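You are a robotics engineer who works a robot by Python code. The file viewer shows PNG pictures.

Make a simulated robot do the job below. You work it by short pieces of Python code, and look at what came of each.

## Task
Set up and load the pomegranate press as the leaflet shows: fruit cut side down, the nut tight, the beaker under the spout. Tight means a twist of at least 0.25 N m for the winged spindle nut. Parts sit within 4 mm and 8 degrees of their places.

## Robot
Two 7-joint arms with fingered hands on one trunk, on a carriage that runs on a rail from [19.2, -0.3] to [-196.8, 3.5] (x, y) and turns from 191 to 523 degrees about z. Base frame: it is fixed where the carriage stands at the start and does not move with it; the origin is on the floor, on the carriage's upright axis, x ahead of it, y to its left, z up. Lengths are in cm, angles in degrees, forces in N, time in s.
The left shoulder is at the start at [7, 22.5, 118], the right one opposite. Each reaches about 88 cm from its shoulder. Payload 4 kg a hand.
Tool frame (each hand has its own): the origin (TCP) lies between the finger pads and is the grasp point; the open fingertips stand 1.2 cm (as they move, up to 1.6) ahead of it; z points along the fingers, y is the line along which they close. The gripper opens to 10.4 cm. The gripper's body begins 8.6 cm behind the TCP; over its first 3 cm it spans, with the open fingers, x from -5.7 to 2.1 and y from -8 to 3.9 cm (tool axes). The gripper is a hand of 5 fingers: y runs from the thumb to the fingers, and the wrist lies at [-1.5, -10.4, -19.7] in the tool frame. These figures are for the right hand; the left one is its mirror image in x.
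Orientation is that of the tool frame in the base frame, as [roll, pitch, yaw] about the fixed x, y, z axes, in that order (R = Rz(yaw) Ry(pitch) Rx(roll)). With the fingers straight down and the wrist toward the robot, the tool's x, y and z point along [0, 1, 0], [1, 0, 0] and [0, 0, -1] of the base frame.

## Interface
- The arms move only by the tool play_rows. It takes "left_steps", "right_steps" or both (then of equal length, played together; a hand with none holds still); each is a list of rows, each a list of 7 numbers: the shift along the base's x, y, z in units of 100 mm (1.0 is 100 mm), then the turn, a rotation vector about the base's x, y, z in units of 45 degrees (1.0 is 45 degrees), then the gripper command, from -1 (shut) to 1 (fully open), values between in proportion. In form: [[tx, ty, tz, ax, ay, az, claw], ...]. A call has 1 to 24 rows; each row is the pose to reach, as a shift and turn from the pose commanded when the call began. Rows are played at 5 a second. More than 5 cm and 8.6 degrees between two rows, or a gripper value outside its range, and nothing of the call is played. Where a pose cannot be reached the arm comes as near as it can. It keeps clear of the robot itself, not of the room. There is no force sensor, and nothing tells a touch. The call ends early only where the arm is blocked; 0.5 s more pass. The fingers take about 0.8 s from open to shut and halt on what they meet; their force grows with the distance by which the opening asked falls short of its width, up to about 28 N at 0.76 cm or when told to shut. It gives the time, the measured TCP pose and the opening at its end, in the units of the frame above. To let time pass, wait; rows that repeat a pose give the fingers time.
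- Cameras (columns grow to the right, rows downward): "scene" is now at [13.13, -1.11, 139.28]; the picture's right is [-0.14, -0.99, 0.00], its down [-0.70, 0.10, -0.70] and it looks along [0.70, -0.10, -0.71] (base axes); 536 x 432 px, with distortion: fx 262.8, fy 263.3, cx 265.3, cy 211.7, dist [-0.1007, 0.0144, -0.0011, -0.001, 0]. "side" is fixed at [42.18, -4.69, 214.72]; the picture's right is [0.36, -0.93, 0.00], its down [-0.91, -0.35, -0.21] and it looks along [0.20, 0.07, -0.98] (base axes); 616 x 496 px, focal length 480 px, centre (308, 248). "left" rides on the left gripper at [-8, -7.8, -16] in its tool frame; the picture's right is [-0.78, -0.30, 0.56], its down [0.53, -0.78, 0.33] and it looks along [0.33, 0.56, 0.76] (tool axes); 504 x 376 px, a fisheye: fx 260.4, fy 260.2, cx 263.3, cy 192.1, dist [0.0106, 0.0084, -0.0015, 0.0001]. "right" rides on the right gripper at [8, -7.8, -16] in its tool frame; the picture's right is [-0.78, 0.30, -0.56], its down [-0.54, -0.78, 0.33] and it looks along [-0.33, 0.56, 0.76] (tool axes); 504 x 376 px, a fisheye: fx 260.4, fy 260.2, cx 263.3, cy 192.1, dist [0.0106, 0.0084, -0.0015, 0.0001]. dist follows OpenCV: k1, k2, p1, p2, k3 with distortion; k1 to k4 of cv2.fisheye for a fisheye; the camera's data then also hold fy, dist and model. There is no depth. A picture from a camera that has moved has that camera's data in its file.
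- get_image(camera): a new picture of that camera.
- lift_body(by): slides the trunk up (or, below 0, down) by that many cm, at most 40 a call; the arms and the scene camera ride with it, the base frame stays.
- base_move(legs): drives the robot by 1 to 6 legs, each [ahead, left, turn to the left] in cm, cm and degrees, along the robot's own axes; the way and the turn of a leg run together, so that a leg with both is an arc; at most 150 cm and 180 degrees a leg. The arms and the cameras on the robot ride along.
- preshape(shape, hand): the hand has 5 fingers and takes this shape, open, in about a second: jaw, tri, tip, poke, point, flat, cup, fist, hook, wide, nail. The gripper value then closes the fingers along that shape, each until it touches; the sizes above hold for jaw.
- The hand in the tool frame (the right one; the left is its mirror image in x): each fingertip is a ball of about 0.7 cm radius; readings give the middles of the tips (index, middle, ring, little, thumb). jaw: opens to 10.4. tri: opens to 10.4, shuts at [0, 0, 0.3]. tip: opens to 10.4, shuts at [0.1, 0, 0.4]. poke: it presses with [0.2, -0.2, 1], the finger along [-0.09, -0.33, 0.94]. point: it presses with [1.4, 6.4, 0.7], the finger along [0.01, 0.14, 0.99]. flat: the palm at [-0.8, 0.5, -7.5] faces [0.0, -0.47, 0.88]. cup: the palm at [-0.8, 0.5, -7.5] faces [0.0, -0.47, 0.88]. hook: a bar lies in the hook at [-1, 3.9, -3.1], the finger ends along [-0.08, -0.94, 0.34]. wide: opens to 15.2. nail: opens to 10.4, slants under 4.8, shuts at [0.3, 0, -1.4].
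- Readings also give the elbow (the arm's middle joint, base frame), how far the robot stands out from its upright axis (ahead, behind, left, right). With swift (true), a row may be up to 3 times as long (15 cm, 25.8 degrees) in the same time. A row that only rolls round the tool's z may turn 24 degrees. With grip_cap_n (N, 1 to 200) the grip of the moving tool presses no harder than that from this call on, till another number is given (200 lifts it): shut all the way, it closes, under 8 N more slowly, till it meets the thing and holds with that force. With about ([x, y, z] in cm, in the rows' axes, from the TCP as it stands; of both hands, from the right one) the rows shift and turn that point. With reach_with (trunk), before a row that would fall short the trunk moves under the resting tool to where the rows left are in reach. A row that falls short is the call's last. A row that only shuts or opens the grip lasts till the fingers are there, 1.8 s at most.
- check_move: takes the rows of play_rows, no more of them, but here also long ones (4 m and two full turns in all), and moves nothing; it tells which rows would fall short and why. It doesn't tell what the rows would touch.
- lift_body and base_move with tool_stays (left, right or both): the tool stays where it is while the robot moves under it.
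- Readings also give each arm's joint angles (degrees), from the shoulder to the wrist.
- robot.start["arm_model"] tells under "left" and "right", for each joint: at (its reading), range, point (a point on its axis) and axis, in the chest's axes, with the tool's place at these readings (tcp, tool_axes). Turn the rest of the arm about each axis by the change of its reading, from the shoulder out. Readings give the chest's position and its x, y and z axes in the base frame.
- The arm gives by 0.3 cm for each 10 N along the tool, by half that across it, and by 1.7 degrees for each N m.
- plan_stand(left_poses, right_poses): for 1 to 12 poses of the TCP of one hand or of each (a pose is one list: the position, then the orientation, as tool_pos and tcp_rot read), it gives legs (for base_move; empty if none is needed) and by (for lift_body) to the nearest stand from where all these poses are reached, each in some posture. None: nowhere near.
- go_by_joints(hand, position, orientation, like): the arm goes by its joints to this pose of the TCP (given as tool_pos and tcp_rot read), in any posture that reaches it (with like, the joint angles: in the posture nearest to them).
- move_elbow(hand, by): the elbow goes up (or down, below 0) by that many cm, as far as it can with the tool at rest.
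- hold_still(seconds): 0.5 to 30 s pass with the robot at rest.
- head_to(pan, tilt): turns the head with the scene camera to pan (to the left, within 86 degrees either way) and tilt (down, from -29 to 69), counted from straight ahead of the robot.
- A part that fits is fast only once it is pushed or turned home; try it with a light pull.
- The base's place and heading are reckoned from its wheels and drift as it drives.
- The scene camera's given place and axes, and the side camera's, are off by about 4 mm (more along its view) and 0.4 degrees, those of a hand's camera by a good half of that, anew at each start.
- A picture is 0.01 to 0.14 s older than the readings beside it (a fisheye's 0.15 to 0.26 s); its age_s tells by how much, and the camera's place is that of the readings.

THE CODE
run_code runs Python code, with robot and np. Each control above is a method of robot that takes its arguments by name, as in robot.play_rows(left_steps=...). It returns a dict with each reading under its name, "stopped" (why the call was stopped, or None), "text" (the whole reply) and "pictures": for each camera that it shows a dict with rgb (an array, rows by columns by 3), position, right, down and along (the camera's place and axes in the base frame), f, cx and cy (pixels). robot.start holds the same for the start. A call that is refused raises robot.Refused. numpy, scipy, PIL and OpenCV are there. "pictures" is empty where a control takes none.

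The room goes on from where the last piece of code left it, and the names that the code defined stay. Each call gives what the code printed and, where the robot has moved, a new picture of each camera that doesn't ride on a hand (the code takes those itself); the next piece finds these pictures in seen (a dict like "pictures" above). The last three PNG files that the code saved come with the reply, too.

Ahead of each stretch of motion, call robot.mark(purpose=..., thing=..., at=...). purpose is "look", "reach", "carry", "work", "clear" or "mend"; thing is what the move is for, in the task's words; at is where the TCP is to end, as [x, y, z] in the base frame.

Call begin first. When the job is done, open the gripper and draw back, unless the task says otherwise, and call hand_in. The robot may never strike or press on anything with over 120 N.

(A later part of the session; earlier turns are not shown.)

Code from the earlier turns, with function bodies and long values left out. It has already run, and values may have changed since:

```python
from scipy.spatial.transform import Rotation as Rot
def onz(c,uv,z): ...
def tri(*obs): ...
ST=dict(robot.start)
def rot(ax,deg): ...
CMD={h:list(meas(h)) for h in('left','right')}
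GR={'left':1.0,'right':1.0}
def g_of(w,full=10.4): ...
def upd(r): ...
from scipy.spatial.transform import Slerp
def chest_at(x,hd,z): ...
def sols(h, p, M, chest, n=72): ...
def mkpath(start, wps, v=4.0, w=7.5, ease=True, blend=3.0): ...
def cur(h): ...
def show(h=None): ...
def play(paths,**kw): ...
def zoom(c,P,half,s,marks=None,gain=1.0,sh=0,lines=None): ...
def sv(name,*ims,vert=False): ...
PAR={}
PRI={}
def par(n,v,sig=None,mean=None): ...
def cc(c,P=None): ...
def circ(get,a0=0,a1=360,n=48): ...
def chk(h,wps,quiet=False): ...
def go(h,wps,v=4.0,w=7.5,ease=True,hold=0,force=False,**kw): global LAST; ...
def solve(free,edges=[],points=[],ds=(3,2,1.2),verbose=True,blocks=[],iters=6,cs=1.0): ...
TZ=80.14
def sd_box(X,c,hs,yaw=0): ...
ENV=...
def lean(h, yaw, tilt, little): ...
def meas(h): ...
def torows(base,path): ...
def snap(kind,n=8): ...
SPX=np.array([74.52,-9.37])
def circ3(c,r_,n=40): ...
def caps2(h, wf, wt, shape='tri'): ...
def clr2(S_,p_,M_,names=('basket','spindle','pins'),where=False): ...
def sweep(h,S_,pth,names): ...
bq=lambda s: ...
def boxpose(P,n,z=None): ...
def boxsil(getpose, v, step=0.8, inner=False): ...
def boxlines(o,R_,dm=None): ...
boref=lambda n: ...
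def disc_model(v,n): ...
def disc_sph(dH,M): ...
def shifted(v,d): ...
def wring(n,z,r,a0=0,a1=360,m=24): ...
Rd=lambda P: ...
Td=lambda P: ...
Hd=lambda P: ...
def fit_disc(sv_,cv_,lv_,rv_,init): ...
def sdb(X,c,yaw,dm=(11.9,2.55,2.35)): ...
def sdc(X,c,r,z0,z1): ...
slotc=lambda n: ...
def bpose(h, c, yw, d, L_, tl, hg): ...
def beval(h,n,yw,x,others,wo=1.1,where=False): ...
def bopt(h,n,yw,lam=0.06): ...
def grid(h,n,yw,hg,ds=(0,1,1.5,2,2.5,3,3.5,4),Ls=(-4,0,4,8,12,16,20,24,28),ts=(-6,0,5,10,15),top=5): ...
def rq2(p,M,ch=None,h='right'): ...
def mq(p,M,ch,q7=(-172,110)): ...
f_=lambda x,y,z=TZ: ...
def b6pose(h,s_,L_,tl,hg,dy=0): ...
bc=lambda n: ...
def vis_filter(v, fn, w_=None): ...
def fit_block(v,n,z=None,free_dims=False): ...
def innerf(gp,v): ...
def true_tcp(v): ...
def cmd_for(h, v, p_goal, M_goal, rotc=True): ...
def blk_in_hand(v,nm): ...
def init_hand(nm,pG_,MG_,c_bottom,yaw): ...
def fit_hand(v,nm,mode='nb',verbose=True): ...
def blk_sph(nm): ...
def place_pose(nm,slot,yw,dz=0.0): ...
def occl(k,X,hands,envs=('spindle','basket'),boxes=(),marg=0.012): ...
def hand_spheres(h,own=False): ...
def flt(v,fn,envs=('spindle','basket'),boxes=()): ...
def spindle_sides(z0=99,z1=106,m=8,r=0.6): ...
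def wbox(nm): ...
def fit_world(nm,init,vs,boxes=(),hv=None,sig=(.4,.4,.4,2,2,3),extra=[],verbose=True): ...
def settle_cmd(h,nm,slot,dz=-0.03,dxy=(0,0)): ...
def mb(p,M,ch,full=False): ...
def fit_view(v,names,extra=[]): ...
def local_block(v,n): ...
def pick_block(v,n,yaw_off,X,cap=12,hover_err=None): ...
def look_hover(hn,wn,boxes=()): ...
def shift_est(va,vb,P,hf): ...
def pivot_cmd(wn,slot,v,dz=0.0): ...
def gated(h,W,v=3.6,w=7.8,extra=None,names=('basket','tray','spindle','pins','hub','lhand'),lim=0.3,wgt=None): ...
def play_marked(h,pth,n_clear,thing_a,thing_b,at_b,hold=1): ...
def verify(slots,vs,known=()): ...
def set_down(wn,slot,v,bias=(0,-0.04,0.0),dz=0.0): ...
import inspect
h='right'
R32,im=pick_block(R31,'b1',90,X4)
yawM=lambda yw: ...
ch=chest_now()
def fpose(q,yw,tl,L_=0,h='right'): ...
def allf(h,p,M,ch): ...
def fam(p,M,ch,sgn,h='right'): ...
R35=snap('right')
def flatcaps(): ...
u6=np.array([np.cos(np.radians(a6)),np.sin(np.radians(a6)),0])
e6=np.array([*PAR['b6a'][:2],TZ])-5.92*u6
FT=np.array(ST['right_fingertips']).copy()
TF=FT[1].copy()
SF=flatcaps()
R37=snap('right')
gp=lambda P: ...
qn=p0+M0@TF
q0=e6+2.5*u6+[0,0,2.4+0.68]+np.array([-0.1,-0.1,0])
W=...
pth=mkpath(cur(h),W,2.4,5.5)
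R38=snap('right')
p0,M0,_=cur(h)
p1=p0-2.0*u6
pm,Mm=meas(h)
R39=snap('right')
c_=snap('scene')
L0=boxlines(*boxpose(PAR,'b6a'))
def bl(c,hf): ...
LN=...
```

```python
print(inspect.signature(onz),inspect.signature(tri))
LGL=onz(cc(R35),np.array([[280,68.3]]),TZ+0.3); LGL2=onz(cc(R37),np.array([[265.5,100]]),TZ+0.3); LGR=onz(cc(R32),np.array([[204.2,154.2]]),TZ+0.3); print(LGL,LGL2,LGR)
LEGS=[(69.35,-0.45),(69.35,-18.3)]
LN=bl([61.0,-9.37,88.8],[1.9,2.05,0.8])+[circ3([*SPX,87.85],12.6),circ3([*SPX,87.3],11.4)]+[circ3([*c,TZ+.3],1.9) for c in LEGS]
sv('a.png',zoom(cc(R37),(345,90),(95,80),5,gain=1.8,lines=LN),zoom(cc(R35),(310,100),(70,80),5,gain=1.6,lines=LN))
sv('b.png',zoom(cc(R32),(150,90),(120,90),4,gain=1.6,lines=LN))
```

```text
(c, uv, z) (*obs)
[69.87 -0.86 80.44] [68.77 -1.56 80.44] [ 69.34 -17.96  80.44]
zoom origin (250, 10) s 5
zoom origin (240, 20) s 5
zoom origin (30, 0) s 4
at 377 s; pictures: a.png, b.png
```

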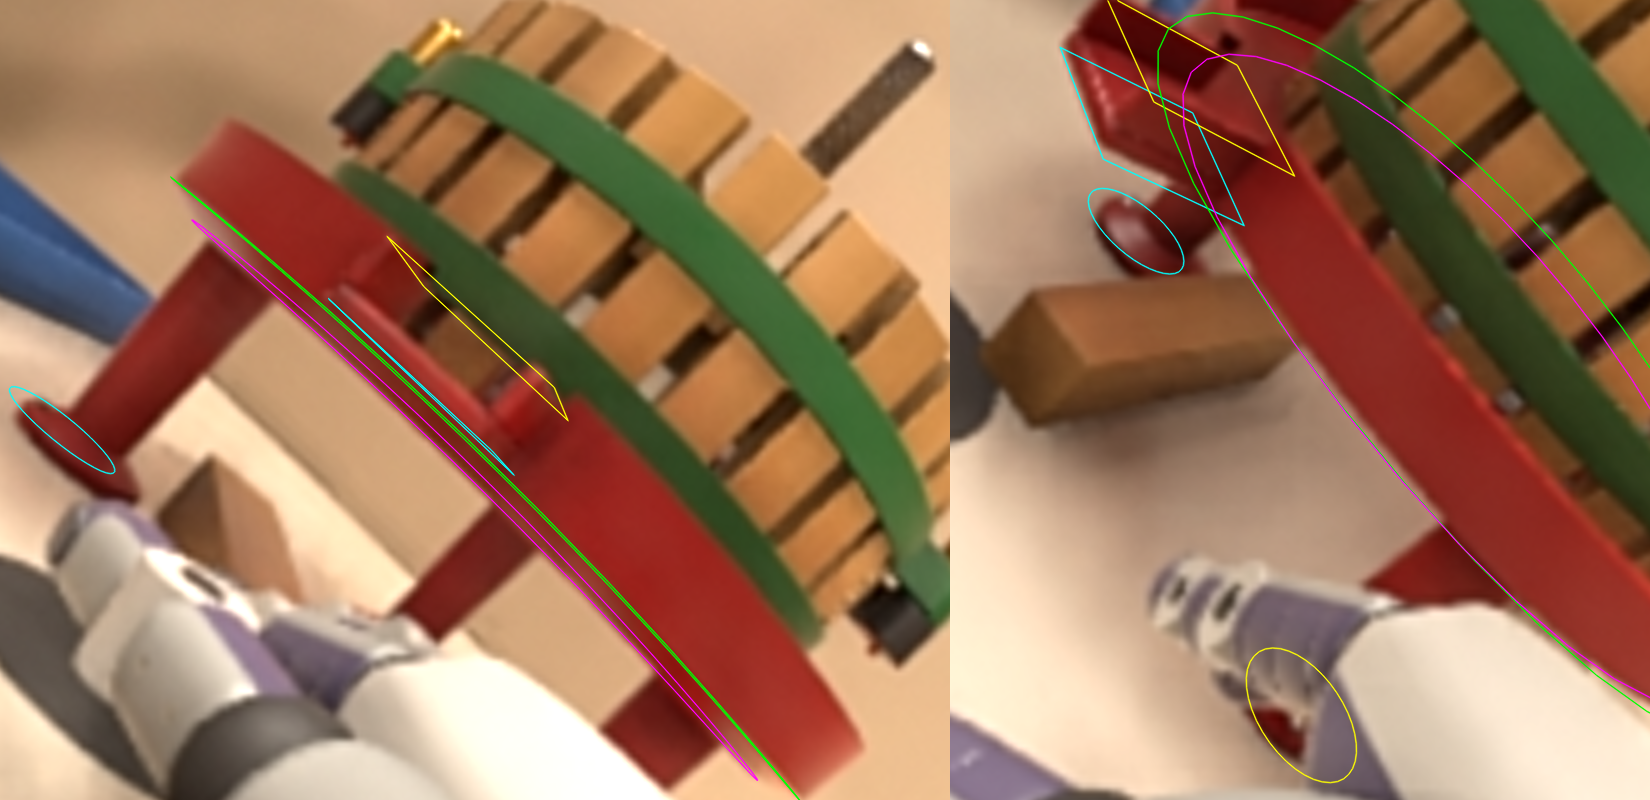

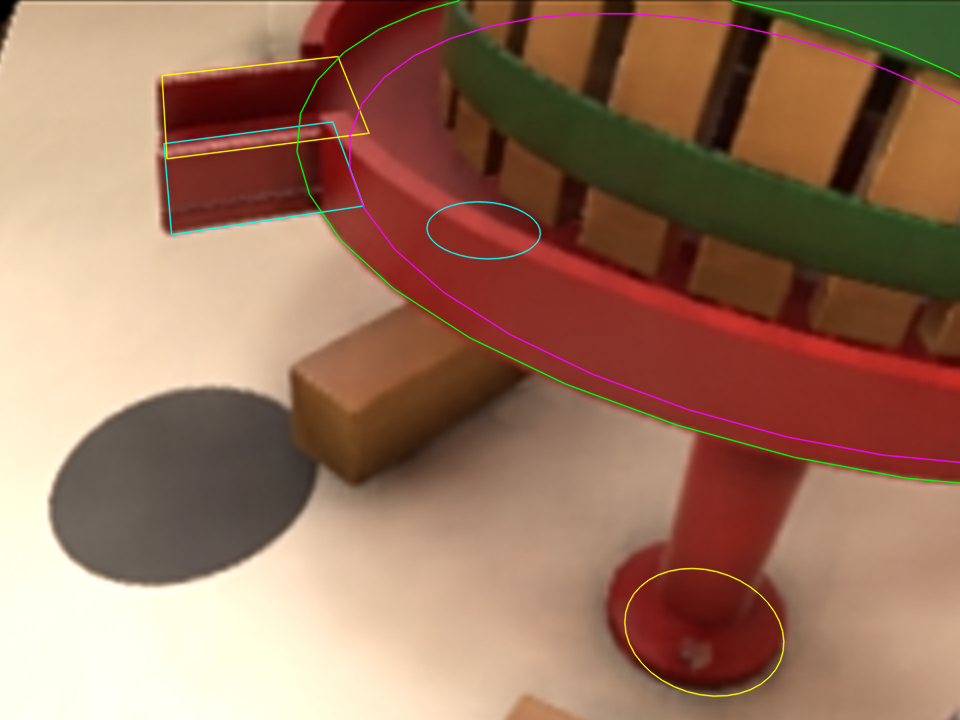

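```python
LEGS=[(69.4,-0.8),(69.4,-17.95)]
ENV['spout']=lambda X:sd_box(X,[61.0,-9.37,88.8],[1.9,2.1,0.8])
ENV['legs']=lambda X:np.minimum(*[np.minimum(sdc(X,c_,2.2,80,80.8),sdc(X,c_,1.15,80,88)) for c_ in LEGS])
ENV['under']=lambda X:sdc(X,SPX,11.5,87.15,88)
E6=('table','tray','spout','legs','under')
def pin6(x,h='right'):
    yw,tl,L_,s,hg=x; M=lean(h,yw,tl,L_); tp=np.array([0.18*(1 if h=='right' else -1),0,0.33]); return e6+s*u6+[0,0,hg]-M@tp,M
def fam2(p,M,ch):
    s=[x for x in sols('right',p,M,ch,72) if x[1][2]<-20 and x[1][0]<140 and x[2][2]>98 and x[2][1]<ch[0][1]-14 and x[1][6]>-60]
    return bq(s)
So=caps2('right',4.2,4.2,'tip'); So=So[So[:,3]>0]
res=[]
for yw in range(-95,-25,10):
  for tl in(-20,-10,0,10,20):
    for L_ in range(35,70,5):
      for s in(0.9,1.3):
        hg=1.75-abs(tl)*0.02
        p,M=pin6((yw,tl,L_,s,hg)); c=clr2(So,p,M,E6); res.append((min(c.values()),(yw,tl,L_,s,round(hg,2)),c))
res.sort(key=lambda r:-r[0])
for r in res[:25]: p,M=pin6(r[1]); print(r,fam2(p,M,ch),fam2(p,M,chest_at(5,5.7,131)))
```

```text
(0.62, (-65, 0, 50, 0.9, 1.75), {'table': 0.62, 'tray': 1.52, 'spout': 0.78, 'legs': 5.02, 'under': 1.84}) (38, [-13, 15, -40, 105, 124, 68, -34], [23, -30, 98]) (28, [7, 15, -40, 89, -42, -65, 144], [21, -28, 98])
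(0.62, (-55, 0, 50, 0.9, 1.75), {'table': 0.62, 'tray': 1.05, 'spout': 0.64, 'legs': 4.78, 'under': 1.36}) (36, [-18, 15, -33, 107, 127, 53, -43], [20, -31, 99]) (38, [3, 16, -33, 91, -39, -52, 133], [18, -30, 98])
(0.56, (-75, 0, 50, 0.9, 1.75), {'table': 0.62, 'tray': 1.94, 'spout': 0.56, 'legs': 5.19, 'under': 2.3}) (26, [-1, 19, -55, 101, 131, 88, -22], [29, -31, 98]) (28, [10, 10, -42, 84, 135, 75, -30], [22, -26, 98])
(0.48, (-85, 0, 50, 0.9, 1.75), {'table': 0.62, 'tray': 2.31, 'spout': 0.48, 'legs': 5.43, 'under': 2.72}) (15, [-17, -8, -27, 96, 107, 71, -32], [19, -18, 98]) (28, [13, 6, -43, 79, 134, 84, -25], [24, -23, 98])
(0.44, (-45, 0, 50, 0.9, 1.75), {'table': 0.62, 'tray': 0.54, 'spout': 0.44, 'legs': 4.61, 'under': 0.84}) (35, [-15, 25, -36, 109, -46, -48, 136], [22, -36, 100]) (44, [4, 22, -35, 92, -31, -43, 128], [19, -33, 99])
(0.43, (-65, 0, 50, 1.3, 1.75), {'table': 0.62, 'tray': 1.24, 'spout': 0.43, 'legs': 4.93, 'under': 1.57}) (37, [-12, 15, -40, 104, 125, 68, -35], [23, -30, 98]) (28, [8, 14, -40, 88, -42, -65, 143], [21, -28, 98])
(0.39, (-95, 0, 50, 0.9, 1.75), {'table': 0.62, 'tray': 2.49, 'spout': 0.39, 'legs': 5.59, 'under': 3.1}) (12, [-12, -11, -28, 91, 105, 81, -26], [21, -15, 98]) (23, [17, 1, -43, 72, 134, 92, -19], [25, -20, 99])
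(0.38, (-75, -10, 50, 0.9, 1.55), {'table': 0.38, 'tray': 2.51, 'spout': 0.48, 'legs': 5.09, 'under': 2.91}) (29, [-8, 17, -45, 105, 134, 78, -24], [26, -31, 98]) (20, [10, 13, -41, 88, -35, -72, 151], [22, -28, 98])
(0.38, (-65, -10, 50, 0.9, 1.55), {'table': 0.38, 'tray': 2.03, 'spout': 0.44, 'legs': 4.72, 'under': 2.4}) (32, [-18, 11, -31, 108, -47, -59, 139], [20, -29, 98]) (32, [5, 14, -34, 91, -32, -60, 140], [20, -29, 98])
(0.36, (-85, -10, 50, 0.9, 1.55), {'table': 0.38, 'tray': 2.53, 'spout': 0.36, 'legs': 5.36, 'under': 3.13}) (21, [2, 18, -55, 101, 139, 94, -12], [31, -31, 98]) (21, [13, 9, -42, 84, 143, 80, -22], [23, -25, 98])
(0.3, (-55, 0, 50, 1.3, 1.75), {'table': 0.62, 'tray': 0.79, 'spout': 0.3, 'legs': 4.69, 'under': 1.08}) (36, [-17, 15, -33, 107, 127, 54, -44], [20, -31, 99]) (38, [4, 15, -34, 90, -39, -52, 133], [19, -29, 98])
(0.26, (-95, 10, 50, 0.9, 1.55), {'table': 0.26, 'tray': 2.29, 'spout': 0.29, 'legs': 5.56, 'under': 2.73}) (4, [65, -5, -142, 84, -126, 109, 51], [57, -15, 115]) (20, [18, -3, -43, 64, 126, 94, -21], [26, -18, 99])
(0.26, (-65, 10, 50, 0.9, 1.55), {'table': 0.26, 'tray': 1.37, 'spout': 0.42, 'legs': 5.16, 'under': 1.62}) (38, [-10, 15, -46, 99, 116, 74, -32], [24, -30, 98]) (35, [9, 14, -46, 84, 129, 69, -33], [22, -28, 98])
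(0.26, (-55, 10, 50, 0.9, 1.55), {'table': 0.26, 'tray': 0.99, 'spout': 0.69, 'legs': 5.09, 'under': 1.21}) (41, [-7, 25, -51, 103, 121, 69, -31], [26, -35, 99]) (35, [5, 16, -39, 87, 128, 55, -40], [19, -30, 98])
(0.26, (-55, 10, 50, 1.3, 1.55), {'table': 0.26, 'tray': 0.74, 'spout': 0.37, 'legs': 5.03, 'under': 0.97}) (41, [-7, 24, -51, 102, 121, 69, -31], [27, -35, 99]) (35, [5, 16, -39, 87, 128, 55, -40], [20, -29, 98])
(0.26, (-45, 10, 50, 0.9, 1.55), {'table': 0.26, 'tray': 0.57, 'spout': 1.09, 'legs': 4.96, 'under': 0.79}) (39, [-3, 33, -57, 105, 124, 63, -29], [29, -39, 102]) (40, [1, 17, -32, 89, -49, -40, 131], [17, -31, 98])
(0.26, (-45, 10, 50, 1.3, 1.55), {'table': 0.26, 'tray': 0.34, 'spout': 0.74, 'legs': 4.9, 'under': 0.54}) (39, [-6, 31, -52, 104, 123, 60, -32], [27, -38, 101]) (39, [2, 17, -32, 88, -49, -40, 131], [18, -30, 98])
(0.24, (-65, 0, 45, 0.9, 1.75), {'table': 0.98, 'tray': 1.01, 'spout': 0.24, 'legs': 5.01, 'under': 1.45}) (34, [-11, 15, -40, 106, 129, 72, -41], [23, -30, 98]) (34, [9, 14, -40, 89, -37, -69, 137], [22, -28, 98])
(0.22, (-75, -10, 50, 1.3, 1.55), {'table': 0.38, 'tray': 2.22, 'spout': 0.22, 'legs': 4.98, 'under': 2.61}) (29, [-7, 17, -45, 105, 135, 78, -24], [26, -31, 98]) (20, [10, 13, -41, 88, -35, -72, 151], [22, -27, 98])
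(0.2, (-95, 0, 50, 1.3, 1.75), {'table': 0.62, 'tray': 2.23, 'spout': 0.2, 'legs': 5.21, 'under': 2.81}) (11, [-12, -11, -28, 91, 105, 81, -26], [22, -15, 98]) (23, [18, 1, -43, 71, 134, 91, -19], [26, -20, 99])
(0.2, (-55, -10, 50, 0.9, 1.55), {'table': 0.38, 'tray': 1.49, 'spout': 0.2, 'legs': 4.37, 'under': 1.84}) (34, [-15, 21, -34, 110, -38, -55, 137], [22, -34, 99]) (40, [4, 18, -32, 93, -25, -51, 130], [19, -31, 99])
(0.17, (-75, 10, 50, 0.9, 1.55), {'table': 0.26, 'tray': 1.7, 'spout': 0.17, 'legs': 5.3, 'under': 2.01}) (19, [-18, -3, -30, 95, 101, 67, -35], [19, -20, 98]) (32, [12, 9, -47, 79, 128, 79, -29], [23, -25, 98])
(0.16, (-95, -10, 50, 0.9, 1.55), {'table': 0.38, 'tray': 2.25, 'spout': 0.16, 'legs': 5.67, 'under': 2.79}) (14, [-14, -8, -28, 97, 114, 78, -25], [21, -17, 98]) (25, [14, 3, -39, 78, 138, 86, -17], [24, -21, 98])
(0.16, (-75, 0, 50, 1.3, 1.75), {'table': 0.62, 'tray': 1.65, 'spout': 0.16, 'legs': 5.11, 'under': 2.01}) (26, [0, 18, -55, 100, 131, 88, -22], [29, -31, 98]) (28, [11, 10, -42, 84, 135, 74, -30], [22, -26, 98])
(0.16, (-55, 10, 45, 0.9, 1.55), {'table': 0.28, 'tray': 0.53, 'spout': 0.16, 'legs': 5.1, 'under': 0.84}) (39, [-9, 22, -47, 104, 124, 70, -40], [25, -34, 99]) (38, [6, 16, -39, 88, -47, -59, 133], [20, -29, 98])
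at 377 s; pictures: none, as the robot has not moved
```

```python
XP=(-59,0,50,0.95,1.75); pP,MPi=pin6(XP); print(pP.round(2),clr2(So,pP,MPi,E6,True))
p0,M0,_=cur(h); qn=p0+M0@TF
pB=pP-5.5*u6+[0,0,3.0]
Mmid=Slerp([0,1],Rot.from_matrix([M0,MPi]))(0.45).as_matrix()
W=[(p0+[0,0,2.0]-0.8*u6,M0,1.0,1.6),(np.array([54.0,-14.0,84.5]),Mmid,1.0),(pB,MPi,1.0)]
pth=mkpath(cur(h),W,3.0,7.6)
print(len(pth),sweep(h,SF,pth,E6),[sweep(h,SF,[x],('b6',))['b6'] for x in pth])
print([sweep(h,SF,[x],('spout',))['spout'] for x in pth])
print(robot.check_move(right_steps=[[float(x) for x in q] for q in torows(CMD[h],pth+[(pP,MPi,0)])])['text'][:700])
for x in pth[2::3]+[pth[-1],(pP,MPi,0)]:
    s=[y for y in sols('right',x[0],x[1],ch,36) if y[1][2]<-20 and y[1][0]<140 and y[1][5]<0 and y[1][6]>0 and y[2][1]<-20]
    print([(int(y[2][2]),int(y[0])) for y in s],bq(s))
```

```text
[62.91 -9.59 81.96] {'table': (0.62, [-4.2, 0.3, -4.4]), 'tray': (1.21, [0.8, 3.1, -5.8]), 'spout': (0.71, [0.2, -2.1, -7.7]), 'legs': (4.86, [0.4, 3.3, -1.0]), 'under': (1.53, [0.8, 3.4, -4.7])}
15 {'table': 1.91, 'tray': -0.33, 'spout': 0.06, 'legs': 4.62, 'under': 0.22} [-0.24, 1.2, 2.4, 3.78, 4.88, 6.12, 7.41, 8.28, 8.67, 9.05, 9.39, 9.68, 9.91, 10.05, 10.08]
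[2.37, 1.28, 0.79, 0.06, 0.39, 1.56, 2.19, 2.8, 3.13, 3.55, 3.87, 4.07, 4.14, 3.95, 3.84]
every row is in reach
right fingertips at the last pose, as now bent (base frame): [[67.0, -17.9, 84.2], [66.5, -19.8, 82.5], [64.6, -19.8, 81.0], [61.5, -19.1, 80.1], [65.1, -14.8, 88.2]]
[(116, 9), (115, 23), (114, 26), (112, 26), (111, 26), (109, 26), (108, 26), (107, 26), (105, 26)] (26, [32, 59, -107, 117, -50, -54, 116], [40, -49, 114])
[(115, 9), (114, 22), (113, 23), (112, 23), (110, 23), (109, 23), (108, 23), (107, 23), (106, 23)] (23, [31, 57, -108, 121, -51, -68, 133], [40, -49, 113])
[(115, 1), (114, 9), (112, 15), (111, 22), (110, 22), (109, 22), (107, 22), (106, 22), (106, 22), (105, 22), (104, 22)] (22, [17, 54, -92, 122, -50, -76, 144], [37, -48, 110])
[(109, 4), (107, 11), (106, 17), (105, 23), (104, 24), (103, 24), (103, 24), (102, 24), (102, 24)] (24, [-13, 40, -55, 119, -53, -69, 142], [25, -43, 104])
[(104, 3), (103, 10), (102, 16), (101, 22), (101, 26), (101, 26), (101, 26), (101, 26)] (26, [-21, 25, -40, 117, -54, -66, 144], [19, -36, 101])
[(104, 3), (103, 10), (102, 16), (101, 22), (101, 26), (101, 26), (101, 26), (101, 26)] (26, [-21, 25, -40, 117, -54, -66, 144], [19, -36, 101])
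[(103, 2), (101, 9), (100, 15), (99, 21), (98, 27), (98, 32), (98, 30), (99, 23)] (32, [-17, 14, -34, 106, -55, -58, 139], [20, -30, 99])
at 377 s; pictures: scene, side
```

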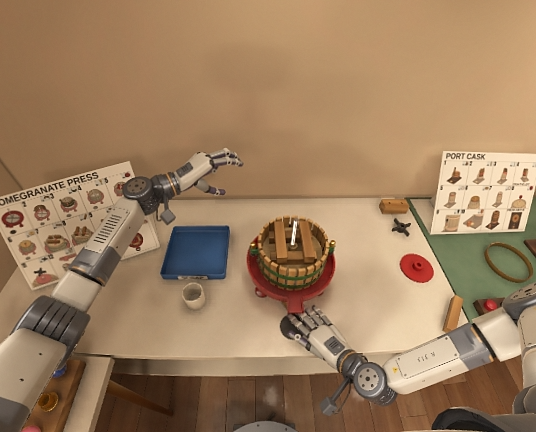

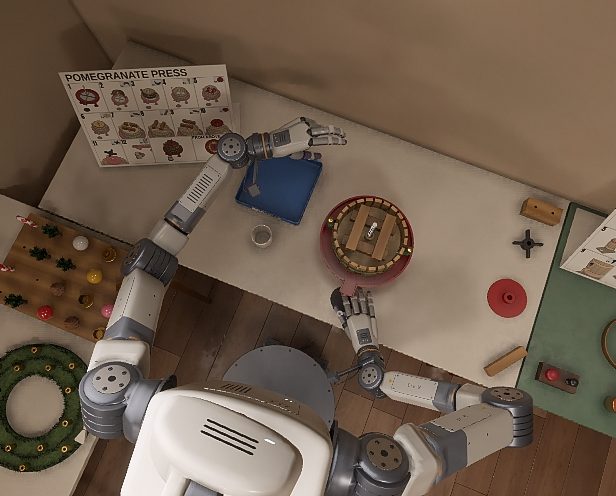

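```python
Mq=Slerp([0,1],Rot.from_matrix([M0,MPi]))
W=[(p0+[0,0,1.4]-0.3*u6,M0,1.0,1.6),(p0+[-2.0,-1.2,2.6],Mq(0.15).as_matrix(),1.0),(np.array([53.5,-14.3,82.6]),Mq(0.5).as_matrix(),1.0),(pB,MPi,1.0)]
pth=mkpath(cur(h),W,3.0,7.7)
sw=sweep(h,SF,pth,E6); print(len(pth),sw,[sweep(h,SF,[x],('b6',))['b6'] for x in pth][:5], clr2(caps2(h,9.7,9.7,'tip'),pB,MPi,E6))
assert min(sw.values())>0.8 and chk(h,pth,True)
robot.mark(purpose='mend',thing='wooden block under the press',at=pP.round(1).tolist())
play({h:pth})
r_=upd(robot.preshape(shape='tip',hand='right')); GR[h]=1.0; show(h); print(np.array(ST['right_fingertips']).round(2))
R40=snap('right')
sv('a.png',zoom(cc(R40),(252,188),(252,188),2,gain=1.3,lines=boxlines(*boxpose(PAR,'b6a'))+bl([61.0,-9.37,88.8],[1.9,2.05,0.8])))
```

```text
15 {'table': 1.91, 'tray': 1.47, 'spout': 1.7, 'legs': 5.33, 'under': 2.0} [-0.24, 1.0, 2.5, 3.9, 4.59] {'table': 3.62, 'tray': 3.07, 'spout': 3.86, 'legs': 6.28, 'under': 3.49}
right pos [ 58.23 -12.49  84.96] rpy [179.8, -49.9, 31.3] w 0.0 | err [ 0.14 -0.25 -0.  ] 0.3 deg q [11.9, 41.3, -81.0, 117.0, -40.1, -90.9, 167.5] elb [35.5, -42.27, 105.11]
right pos [ 58.72 -12.85  85.91] rpy [-179.1, -51.7, 29.4] w 9.69 | err [ 0.63 -0.61  0.95] 2.0 deg q [12.1, 41.8, -80.2, 117.9, -40.1, -91.0, 168.6] elb [35.73, -42.56, 105.27]
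[[ 0.    5.57  0.23]
 [-0.93 -0.35 -4.24]
 [-2.48 -0.65 -5.12]
 [-3.68 -0.81 -5.6 ]
 [ 4.01 -3.47  0.07]]
zoom origin (0, 0) s 2
at 382 s; pictures: scene, side, a.png
```

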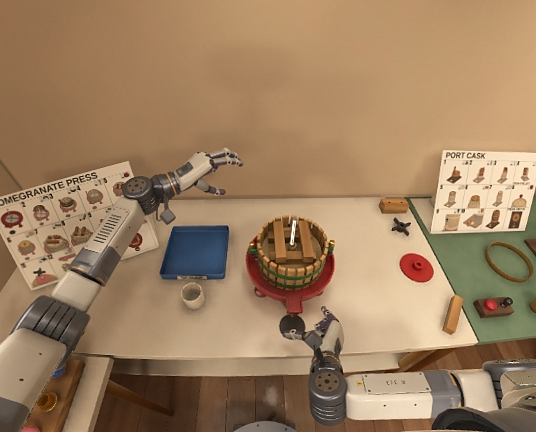

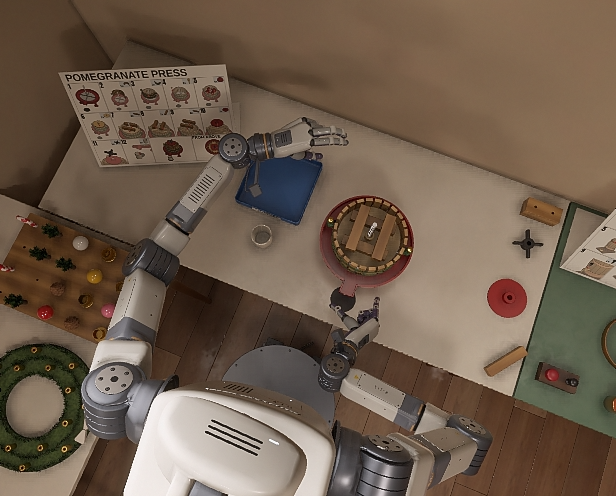

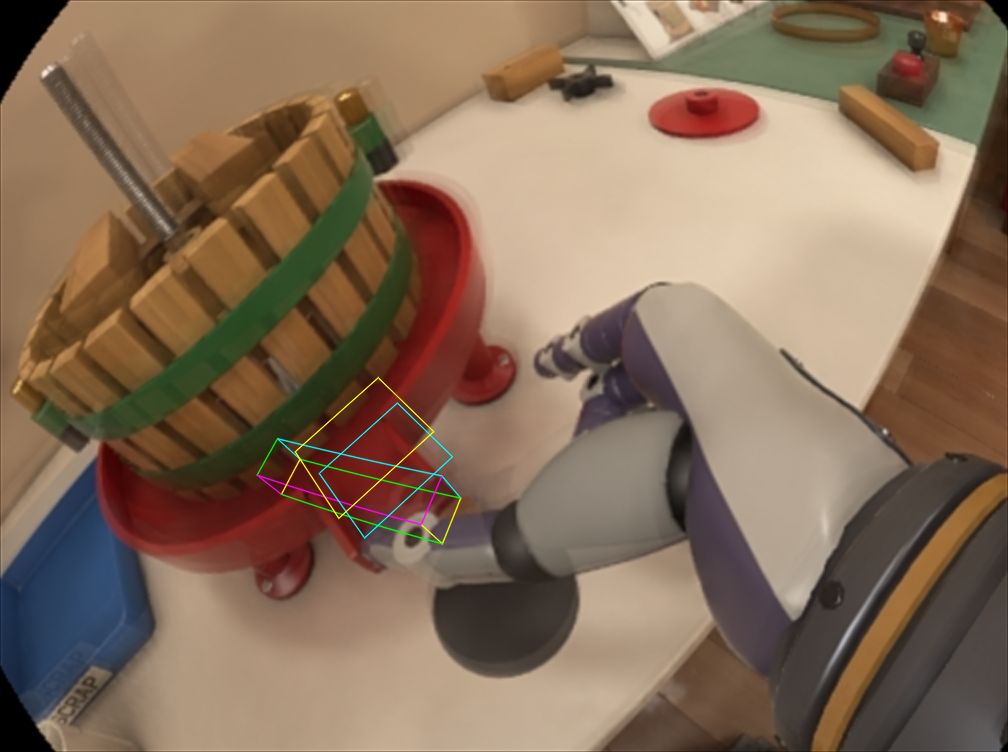

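```python
pm,Mm=meas(h); print((pm+Mm@np.array(ST['right_fingertips'])[4]).round(2))
p0,M0,_=cur(h); p1=p0+[-1.7,-0.3,1.0]
robot.mark(purpose='mend',thing='wooden block under the press',at=p1.round(1).tolist())
go(h,[(p0+[-0.2,-0.3,1.2],M0,1.0,1.5),(p1,M0,1.0,1.2)],hold=1)
print(np.array(ST['right_fingertips']).round(2))
R41=snap('right')
sv('a.png',zoom(cc(R41),(252,188),(252,188),2,gain=1.3,lines=boxlines(*boxpose(PAR,'b6a'))+bl([61.0,-9.37,88.8],[1.9,2.05,0.8])+[circ3([*SPX,90.24],12.6),circ3([*SPX,106.33],0.6),circ3([58.72,-9.07,TZ],3.54)]))
```

```text
[59.19 -8.6  89.05]
right pos [ 56.49 -12.57  86.15] rpy [179.7, -49.9, 31.3] w 9.64 | err [ 0.1  -0.03  0.19] 0.2 deg q [4.3, 41.3, -74.8, 120.0, -44.4, -89.8, 163.5] elb [32.31, -42.36, 104.27]
[[ 0.    5.57  0.23]
 [-0.95 -0.32 -4.65]
 [-2.52 -0.75 -5.53]
 [-3.68 -0.81 -6.11]
 [-0.04 -5.95  0.2 ]]
zoom origin (0, 0) s 2
at 386 s; pictures: scene, side, a.png
```

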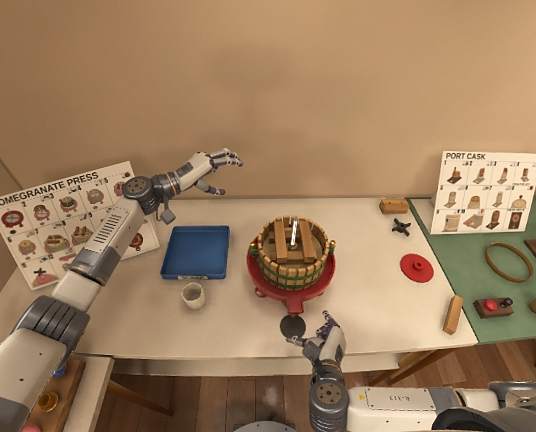

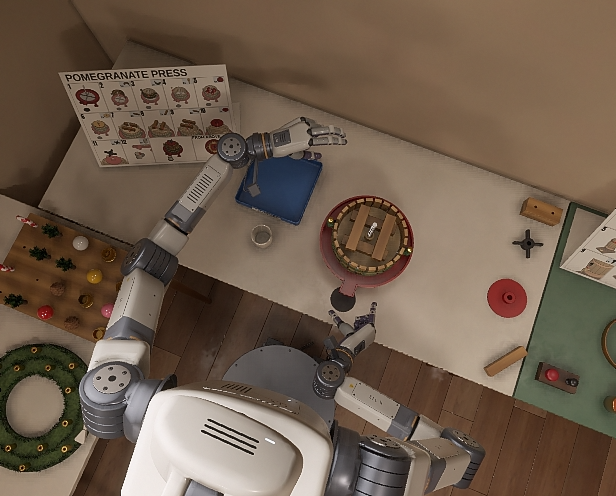

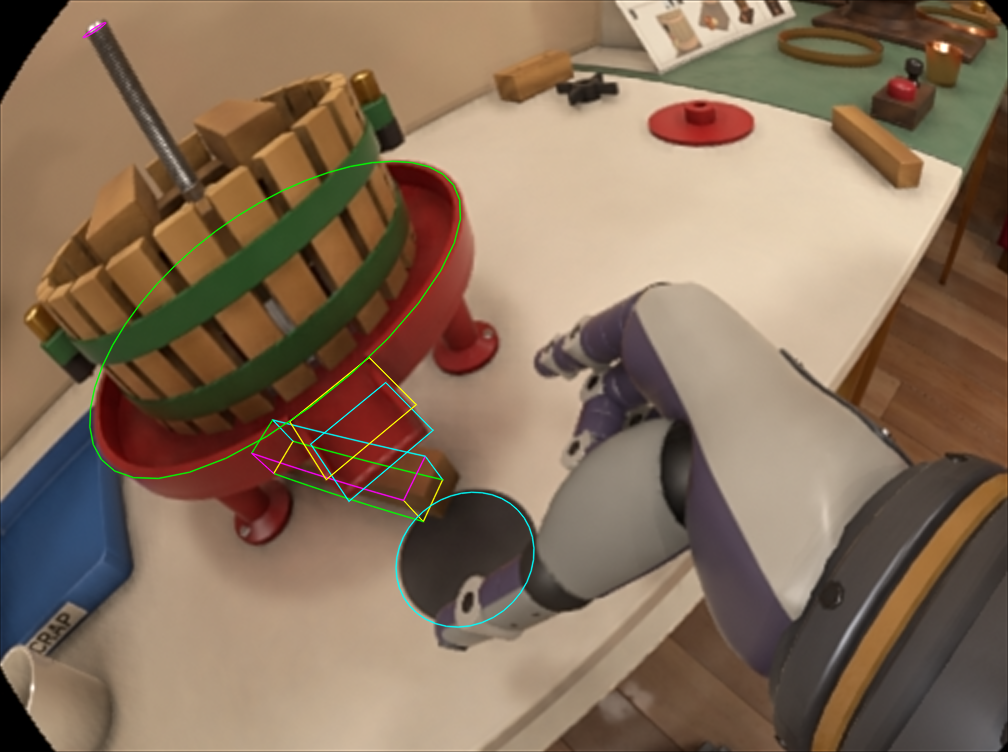

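```python
v=R41; par('v_'+v['name'],np.zeros(6),[.15]*3+[.15]*3)
REF=lambda v:[(v,flt(v,circ(lambda P:(58.72,-9.07,TZ,3.54),n=50),envs=('spout',)),'rgb'),(v,flt(v,spindle_sides(),envs=('basket',)),'rgb')]
solve(['v_'+v['name']],REF(v),ds=(3,2,1.5)); print(PAR['v_'+v['name']].round(2),(true_tcp(v)[0]-meas(h)[0]).round(2))
par('b6b',[67.25,-7.6,32],[1,1,6]); gp=lambda P:boxpose(P,'b6b')
im=zoom(cc(v),(212,238),(28,28),16,gain=2.2); im2=zoom(cc(v),(212,238),(28,28),16,gain=2.2,lines=boxlines(*gp(PAR))+[circ3([58.72,-9.07,TZ],3.54)])
sv('a.png',im,im2)
c_=snap('scene'); sv('b.png',zoom(cc(c_),[62,-9,82],22,16,gain=1.2),zoom(cc(c_),[62,-9,82],22,16,gain=1.2,lines=boxlines(*gp(PAR))))
```

```text
edges Ri294:25/0.11 Ri294:6/0.81
[-0.14  0.13  0.03  0.07  0.07 -0.1 ] [ 0.05  0.21 -0.07]
zoom origin (184, 210) s 16
zoom origin (184, 210) s 16
zoom origin (269, 290) s 16
zoom origin (269, 290) s 16
at 388 s; pictures: a.png, b.png
```

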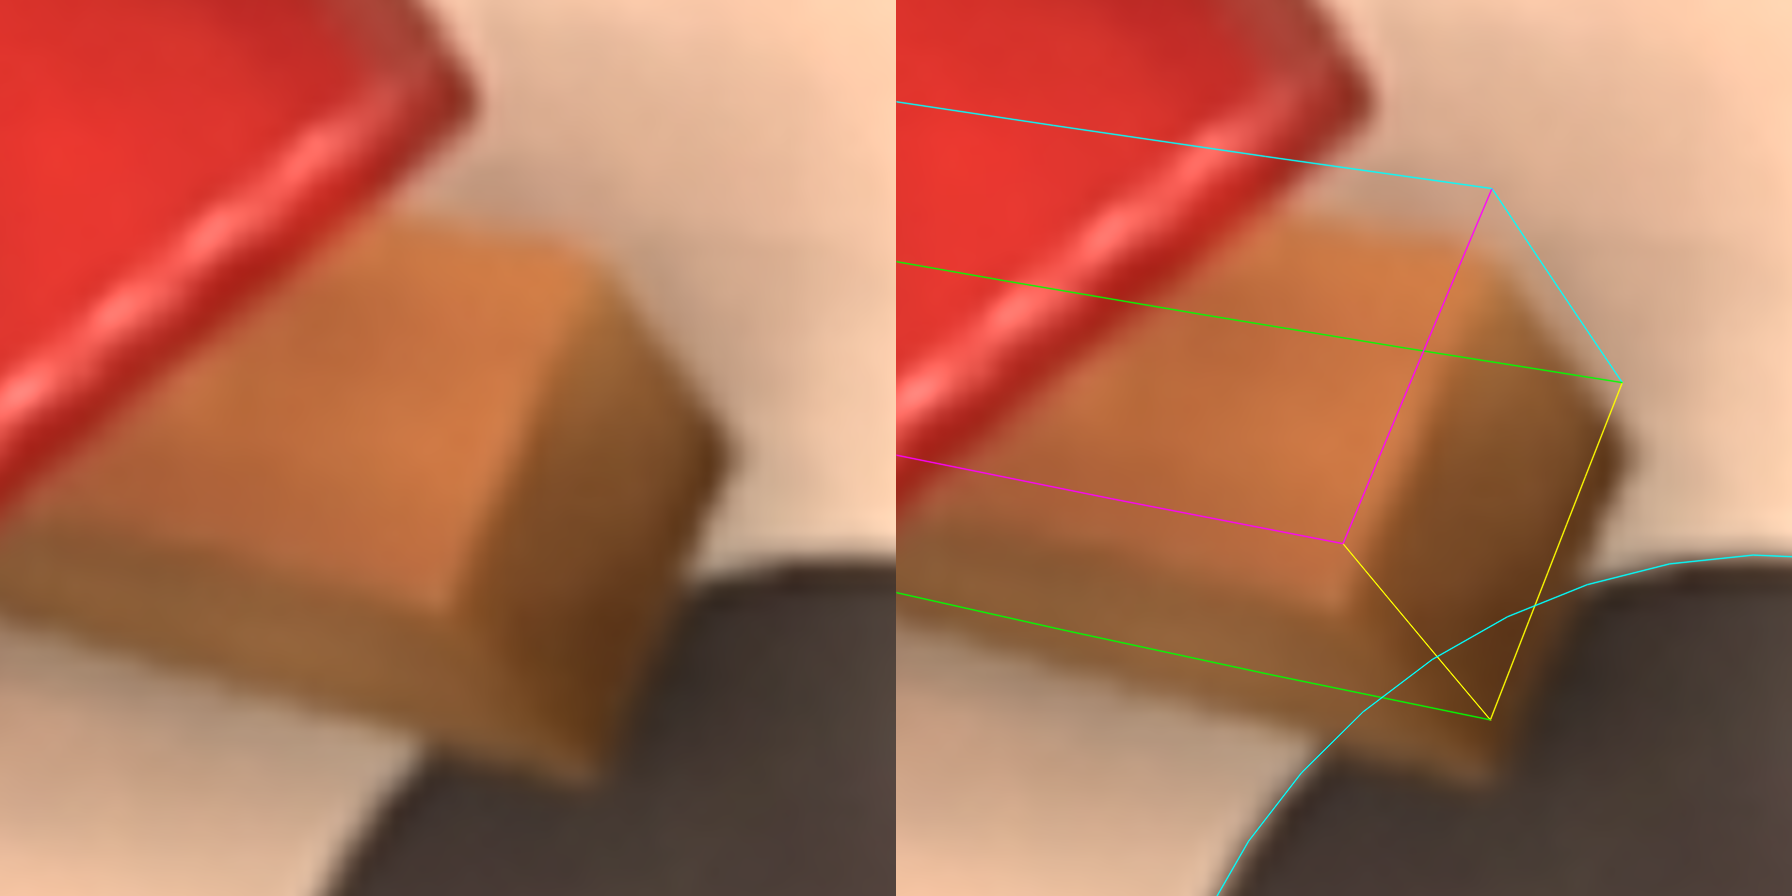

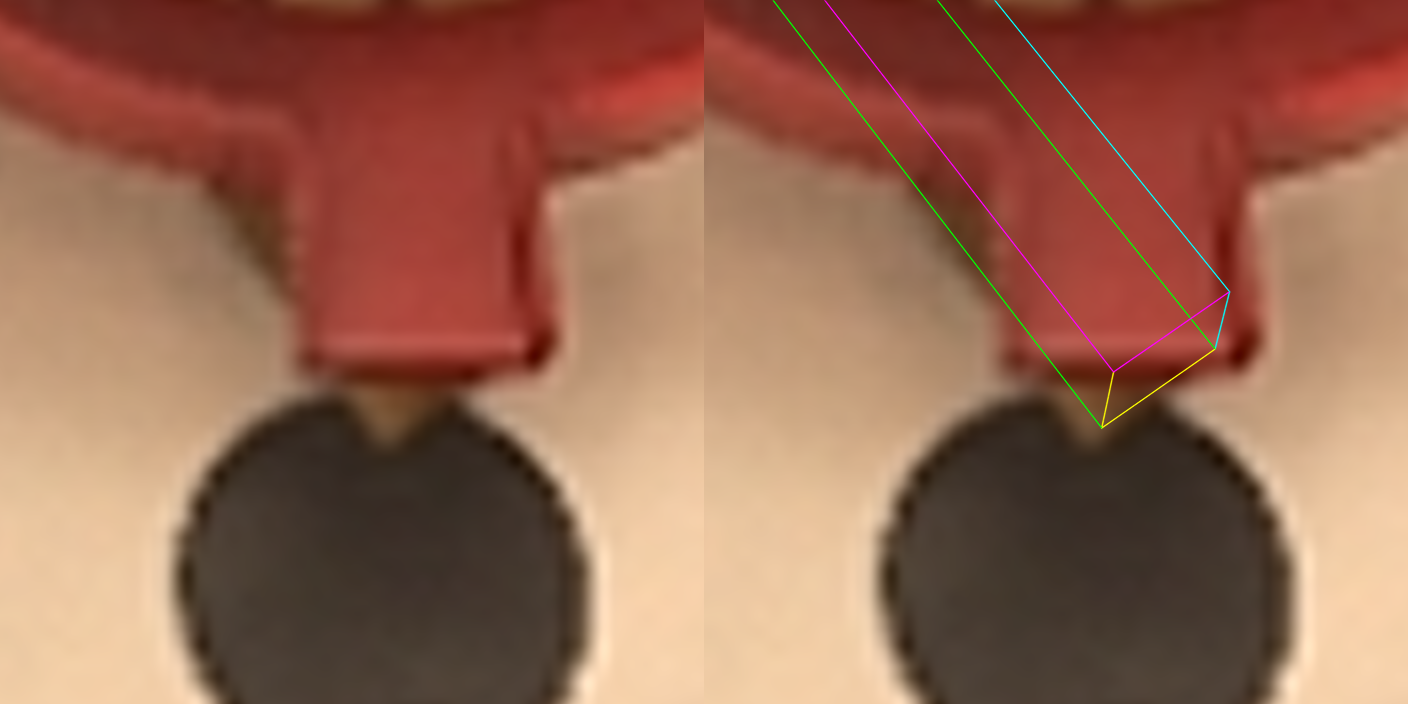

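```python
par('b6b',[66.95,-7.35,30],[1,1,5]); 
pts=[((590,255),(-5.92,-1.275,2.4)),((445,610),(-5.92,1.275,2.4)),((740,450),(-5.92,-1.275,0)),((597,790),(-5.92,1.275,0))]
def cp(l): return lambda P:boxpose(P,'b6b')[0]+boxpose(P,'b6b')[1]@np.array(l)
solve(['b6b'],[],[(v,cp(l),np.array([184,210])+(np.array(u_)+0.5)/16-0.5,0.7) for u_,l in pts])
for ds in[(2,1.5)]: solve(['b6b'],[(v,flt(v,boxsil(gp,v,0.3),envs=('tray','spout')),'rgb'),(v,flt(v,innerf(gp,v),envs=('tray','spout')),'rgb')],ds=ds)
sv('a.png',zoom(cc(v),(212,238),(28,28),12,gain=2.2,lines=boxlines(*gp(PAR))))
a6=PAR['b6b'][2]; u6=np.array([np.cos(np.radians(a6)),np.sin(np.radians(a6)),0]); e6=np.array([*PAR['b6b'][:2],TZ])-5.92*u6; print(e6)
ENV['b6']=lambda X:sdb(X,np.array([*PAR['b6b'][:2],TZ+1.2]),PAR['b6b'][2])
for XP in[(-60,0,50,1.3,1.7),(-60,0,48,1.3,1.65),(-58,0,48,1.3,1.6),(-58,0,46,1.2,1.55),(-58,0,48,1.6,1.6)]:
    pP,MPi=pin6(XP); print(XP,clr2(So,pP,MPi,E6+('b6',)))
```

```text
b6b [66.88 -7.4  31.12] +- [0.1  0.17 1.8 ]
points Ri294:0.7 Ri294:0.4 Ri294:0.5 Ri294:0.2
b6b [66.96 -7.55 29.61] +- [0.02 0.02 0.21]
edges Ri294:50/0.19 Ri294:16/0.22
zoom origin (184, 210) s 12
[ 61.81 -10.48  80.14]
(-60, 0, 50, 1.3, 1.7) {'table': 0.57, 'tray': 1.58, 'spout': 1.0, 'legs': 4.77, 'under': 1.9, 'b6': 0.86}
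(-60, 0, 48, 1.3, 1.65) {'table': 0.75, 'tray': 1.42, 'spout': 0.8, 'legs': 4.76, 'under': 1.77, 'b6': 0.86}
(-58, 0, 48, 1.3, 1.6) {'table': 0.7, 'tray': 1.36, 'spout': 0.77, 'legs': 4.7, 'under': 1.72, 'b6': 0.86}
(-58, 0, 46, 1.2, 1.55) {'table': 0.78, 'tray': 1.25, 'spout': 0.65, 'legs': 4.71, 'under': 1.66, 'b6': 0.86}
(-58, 0, 48, 1.6, 1.6) {'table': 0.7, 'tray': 1.13, 'spout': 0.53, 'legs': 4.61, 'under': 1.49, 'b6': 0.82}
at 388 s; pictures: a.png
```

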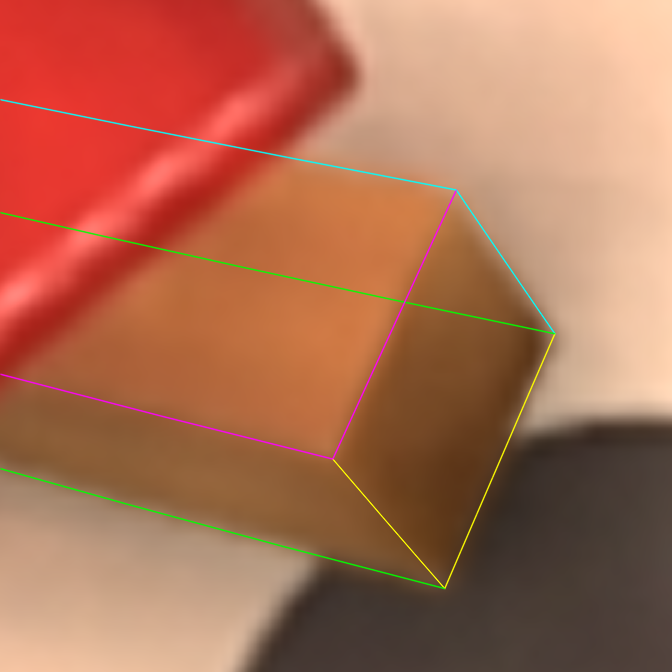

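```python
XP=(-60,0,48,1.3,1.7); pP,MPi=pin6(XP); pC=pP-np.array([0.13,0.18,0.05])
W=[(pC-3.6*u6+[0,0,0.7],MPi,g_of(4.6),2.2),(pC-1.5*u6+[0,0,0.1],MPi,g_of(4.3),1.3),(pC,MPi,g_of(4.2),0.9)]
pth=gated(h,W,2.2,7.5,None,E6+('b6',),lim=0.4)
robot.mark(purpose='reach',thing='wooden block under the press',at=pC.round(1).tolist())
play({h:pth+[pth[-1]]}); print(np.array(ST['right_fingertips']).round(2))
pm,Mm=meas(h); T_=pm+np.array(ST['right_fingertips'])@Mm.T+[0.05,0.2,0]; o,R_=gp(PAR); print(((T_[[0,4]]-o)@R_).round(2))
R42=snap('right'); c_=snap('scene'); s_=snap('side')
sv('a.png',zoom(cc(R42),(260,230),(110,90),4,gain=1.5,lines=boxlines(*gp(PAR))+bl([61.0,-9.37,88.8],[1.9,2.05,0.8])),zoom(cc(c_),[60,-10,82],30,12,gain=1.1))
```

```text
7 rows {'table': 0.75, 'tray': 1.55, 'spout': 0.92, 'under': 1.91, 'b6': 0.91}
right pos [ 62.41 -10.33  82.04] rpy [-179.9, -48.2, 29.8] w 4.25 | err [-0.09 -0.13  0.16] 0.2 deg q [5.8, 32.2, -66.1, 106.8, -40.5, -81.6, 158.8] elb [33.29, -38.23, 101.46]
[[ 0.    2.82  0.42]
 [-0.88 -0.4  -4.61]
 [-2.52 -0.75 -5.53]
 [-3.64 -0.74 -6.21]
 [ 0.04 -2.87  0.32]]
[[-4.86 -2.83  1.62]
 [-4.94  2.86  1.72]]
zoom origin (150, 140) s 4
zoom origin (266, 289) s 12
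at 392 s; pictures: scene, side, a.png
```

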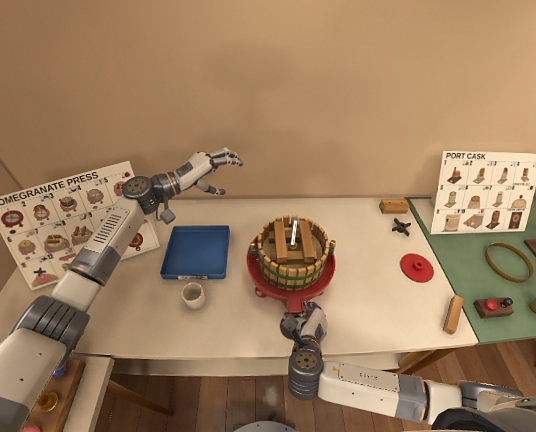

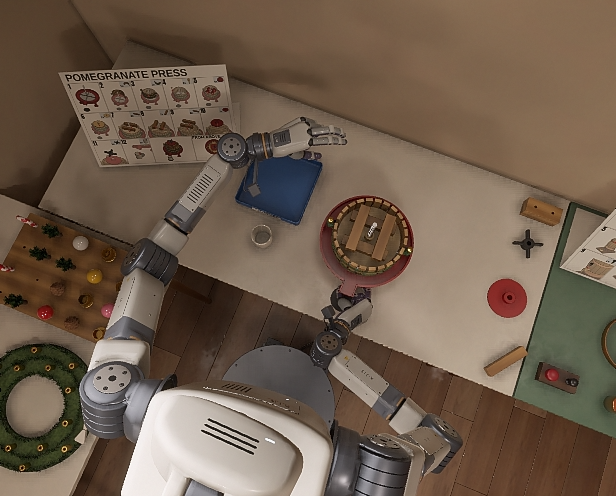

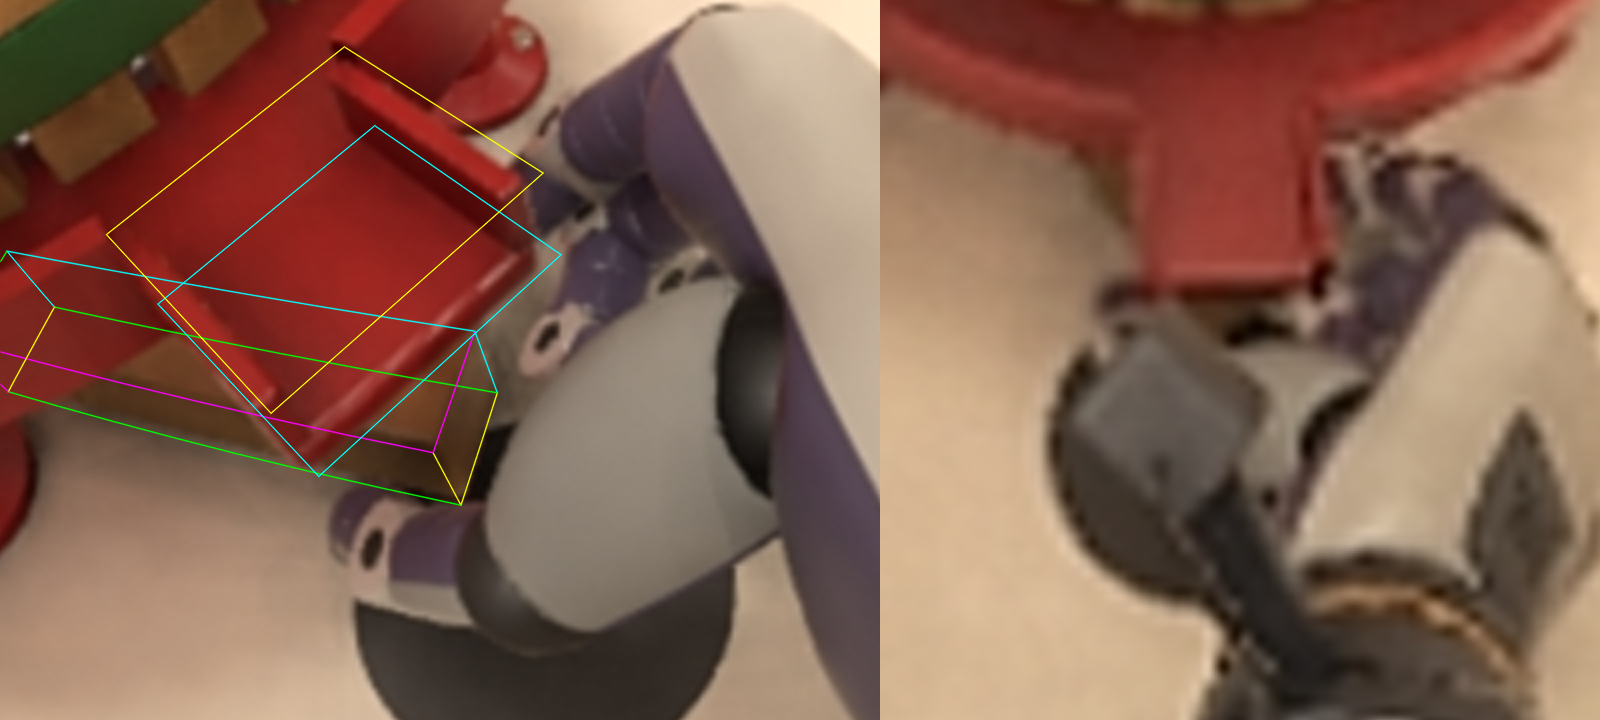

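```python
p0,M0,_=cur(h); p1=p0+0.45*u6+[0,0,-0.1]
go(h,[(p1,M0,g_of(3.7),0.6)],hold=0)
play({h:[(p1,M0,-1)]},grip_cap_n=24); print(np.array(ST['right_fingertips']).round(2)[[0,4]])
pm,Mm=meas(h); init_hand('hb6',pm+[0.05,0.2,0],Mm,np.array([*PAR['b6b'][:2],TZ]),PAR['b6b'][2]); print(PAR['hb6'].round(2))
Mz=lambda d:rot('z',d)@M0
W=[(p1-3.2*u6+[0,0,0.25],Mz(4),-1,1.3),(np.array([57.6,-16.5,p1[2]+0.45]),Mz(24),-1,2.0),(np.array([58.0,-24.0,p1[2]+0.8]),Mz(48),-1,2.2)]
pth=gated(h,W,2.2,7.0,blk_sph('hb6'),('tray','spout','legs','under'),lim=0.3)
print(sweep(h,So,pth,('table',)))
robot.mark(purpose='carry',thing='wooden block',at=W[-1][0].round(1).tolist())
play({h:pth+[pth[-1]]}); print(np.array(ST['right_fingertips']).round(2)[[0,4]])
R43=snap('right'); PRI['hb6']=(PAR['hb6'].copy(),np.array([.4,.3,.4,5,8,5])); im=fit_hand(R43,'hb6'); sv('a.png',im)
o,R_=blk_in_hand(R43,'hb6')(PAR); print(o.round(2),Rot.from_matrix(R_).as_euler('xyz',degrees=True).round(1))
```

```text
right pos [62.95 -9.91 81.92] rpy [-179.9, -48.2, 29.8] w 3.86 | err [0.06 0.06 0.14] 0.2 deg q [6.2, 31.5, -65.9, 106.1, -40.3, -81.4, 158.5] elb [33.37, -37.57, 101.62]
right pos [62.95 -9.93 81.93] rpy [-179.9, -48.2, 29.8] w 2.08 | err [0.06 0.04 0.15] 0.2 deg q [6.2, 31.5, -65.9, 106.2, -40.3, -81.4, 158.5] elb [33.37, -37.57, 101.62]
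[[-0.03  1.86  0.39]
 [ 0.03 -1.64  0.24]]
[1.68 0.09 4.56 0.   0.   0.  ]
10 rows {'tray': 1.48, 'spout': 0.78, 'under': 1.85, 'load-legs': 1.18}
{'table': 0.7}
right pos [ 57.72 -24.15  82.5 ] rpy [-179.7, -48.2, 77.8] w 2.08 | err [-0.28 -0.15 -0.08] 0.3 deg q [-32.3, 53.4, -14.7, 105.8, -74.3, 1.5, 173.0] elb [21.21, -49.96, 112.73]
[[-0.01  1.74  0.32]
 [-0.06 -1.57  0.21]]
hb6 [ 1.54 -0.02  4.56  0.54  3.81  0.42] +- [0.03 0.04 0.1  0.42 0.51 0.29]
edges Ri299:40/0.17 Ri299:24/0.08
zoom origin (86, 122) s 4
[ 58.6  -19.81  80.61] [ 0.7  3.8 78.2]
at 397 s; pictures: scene, side, a.png
```

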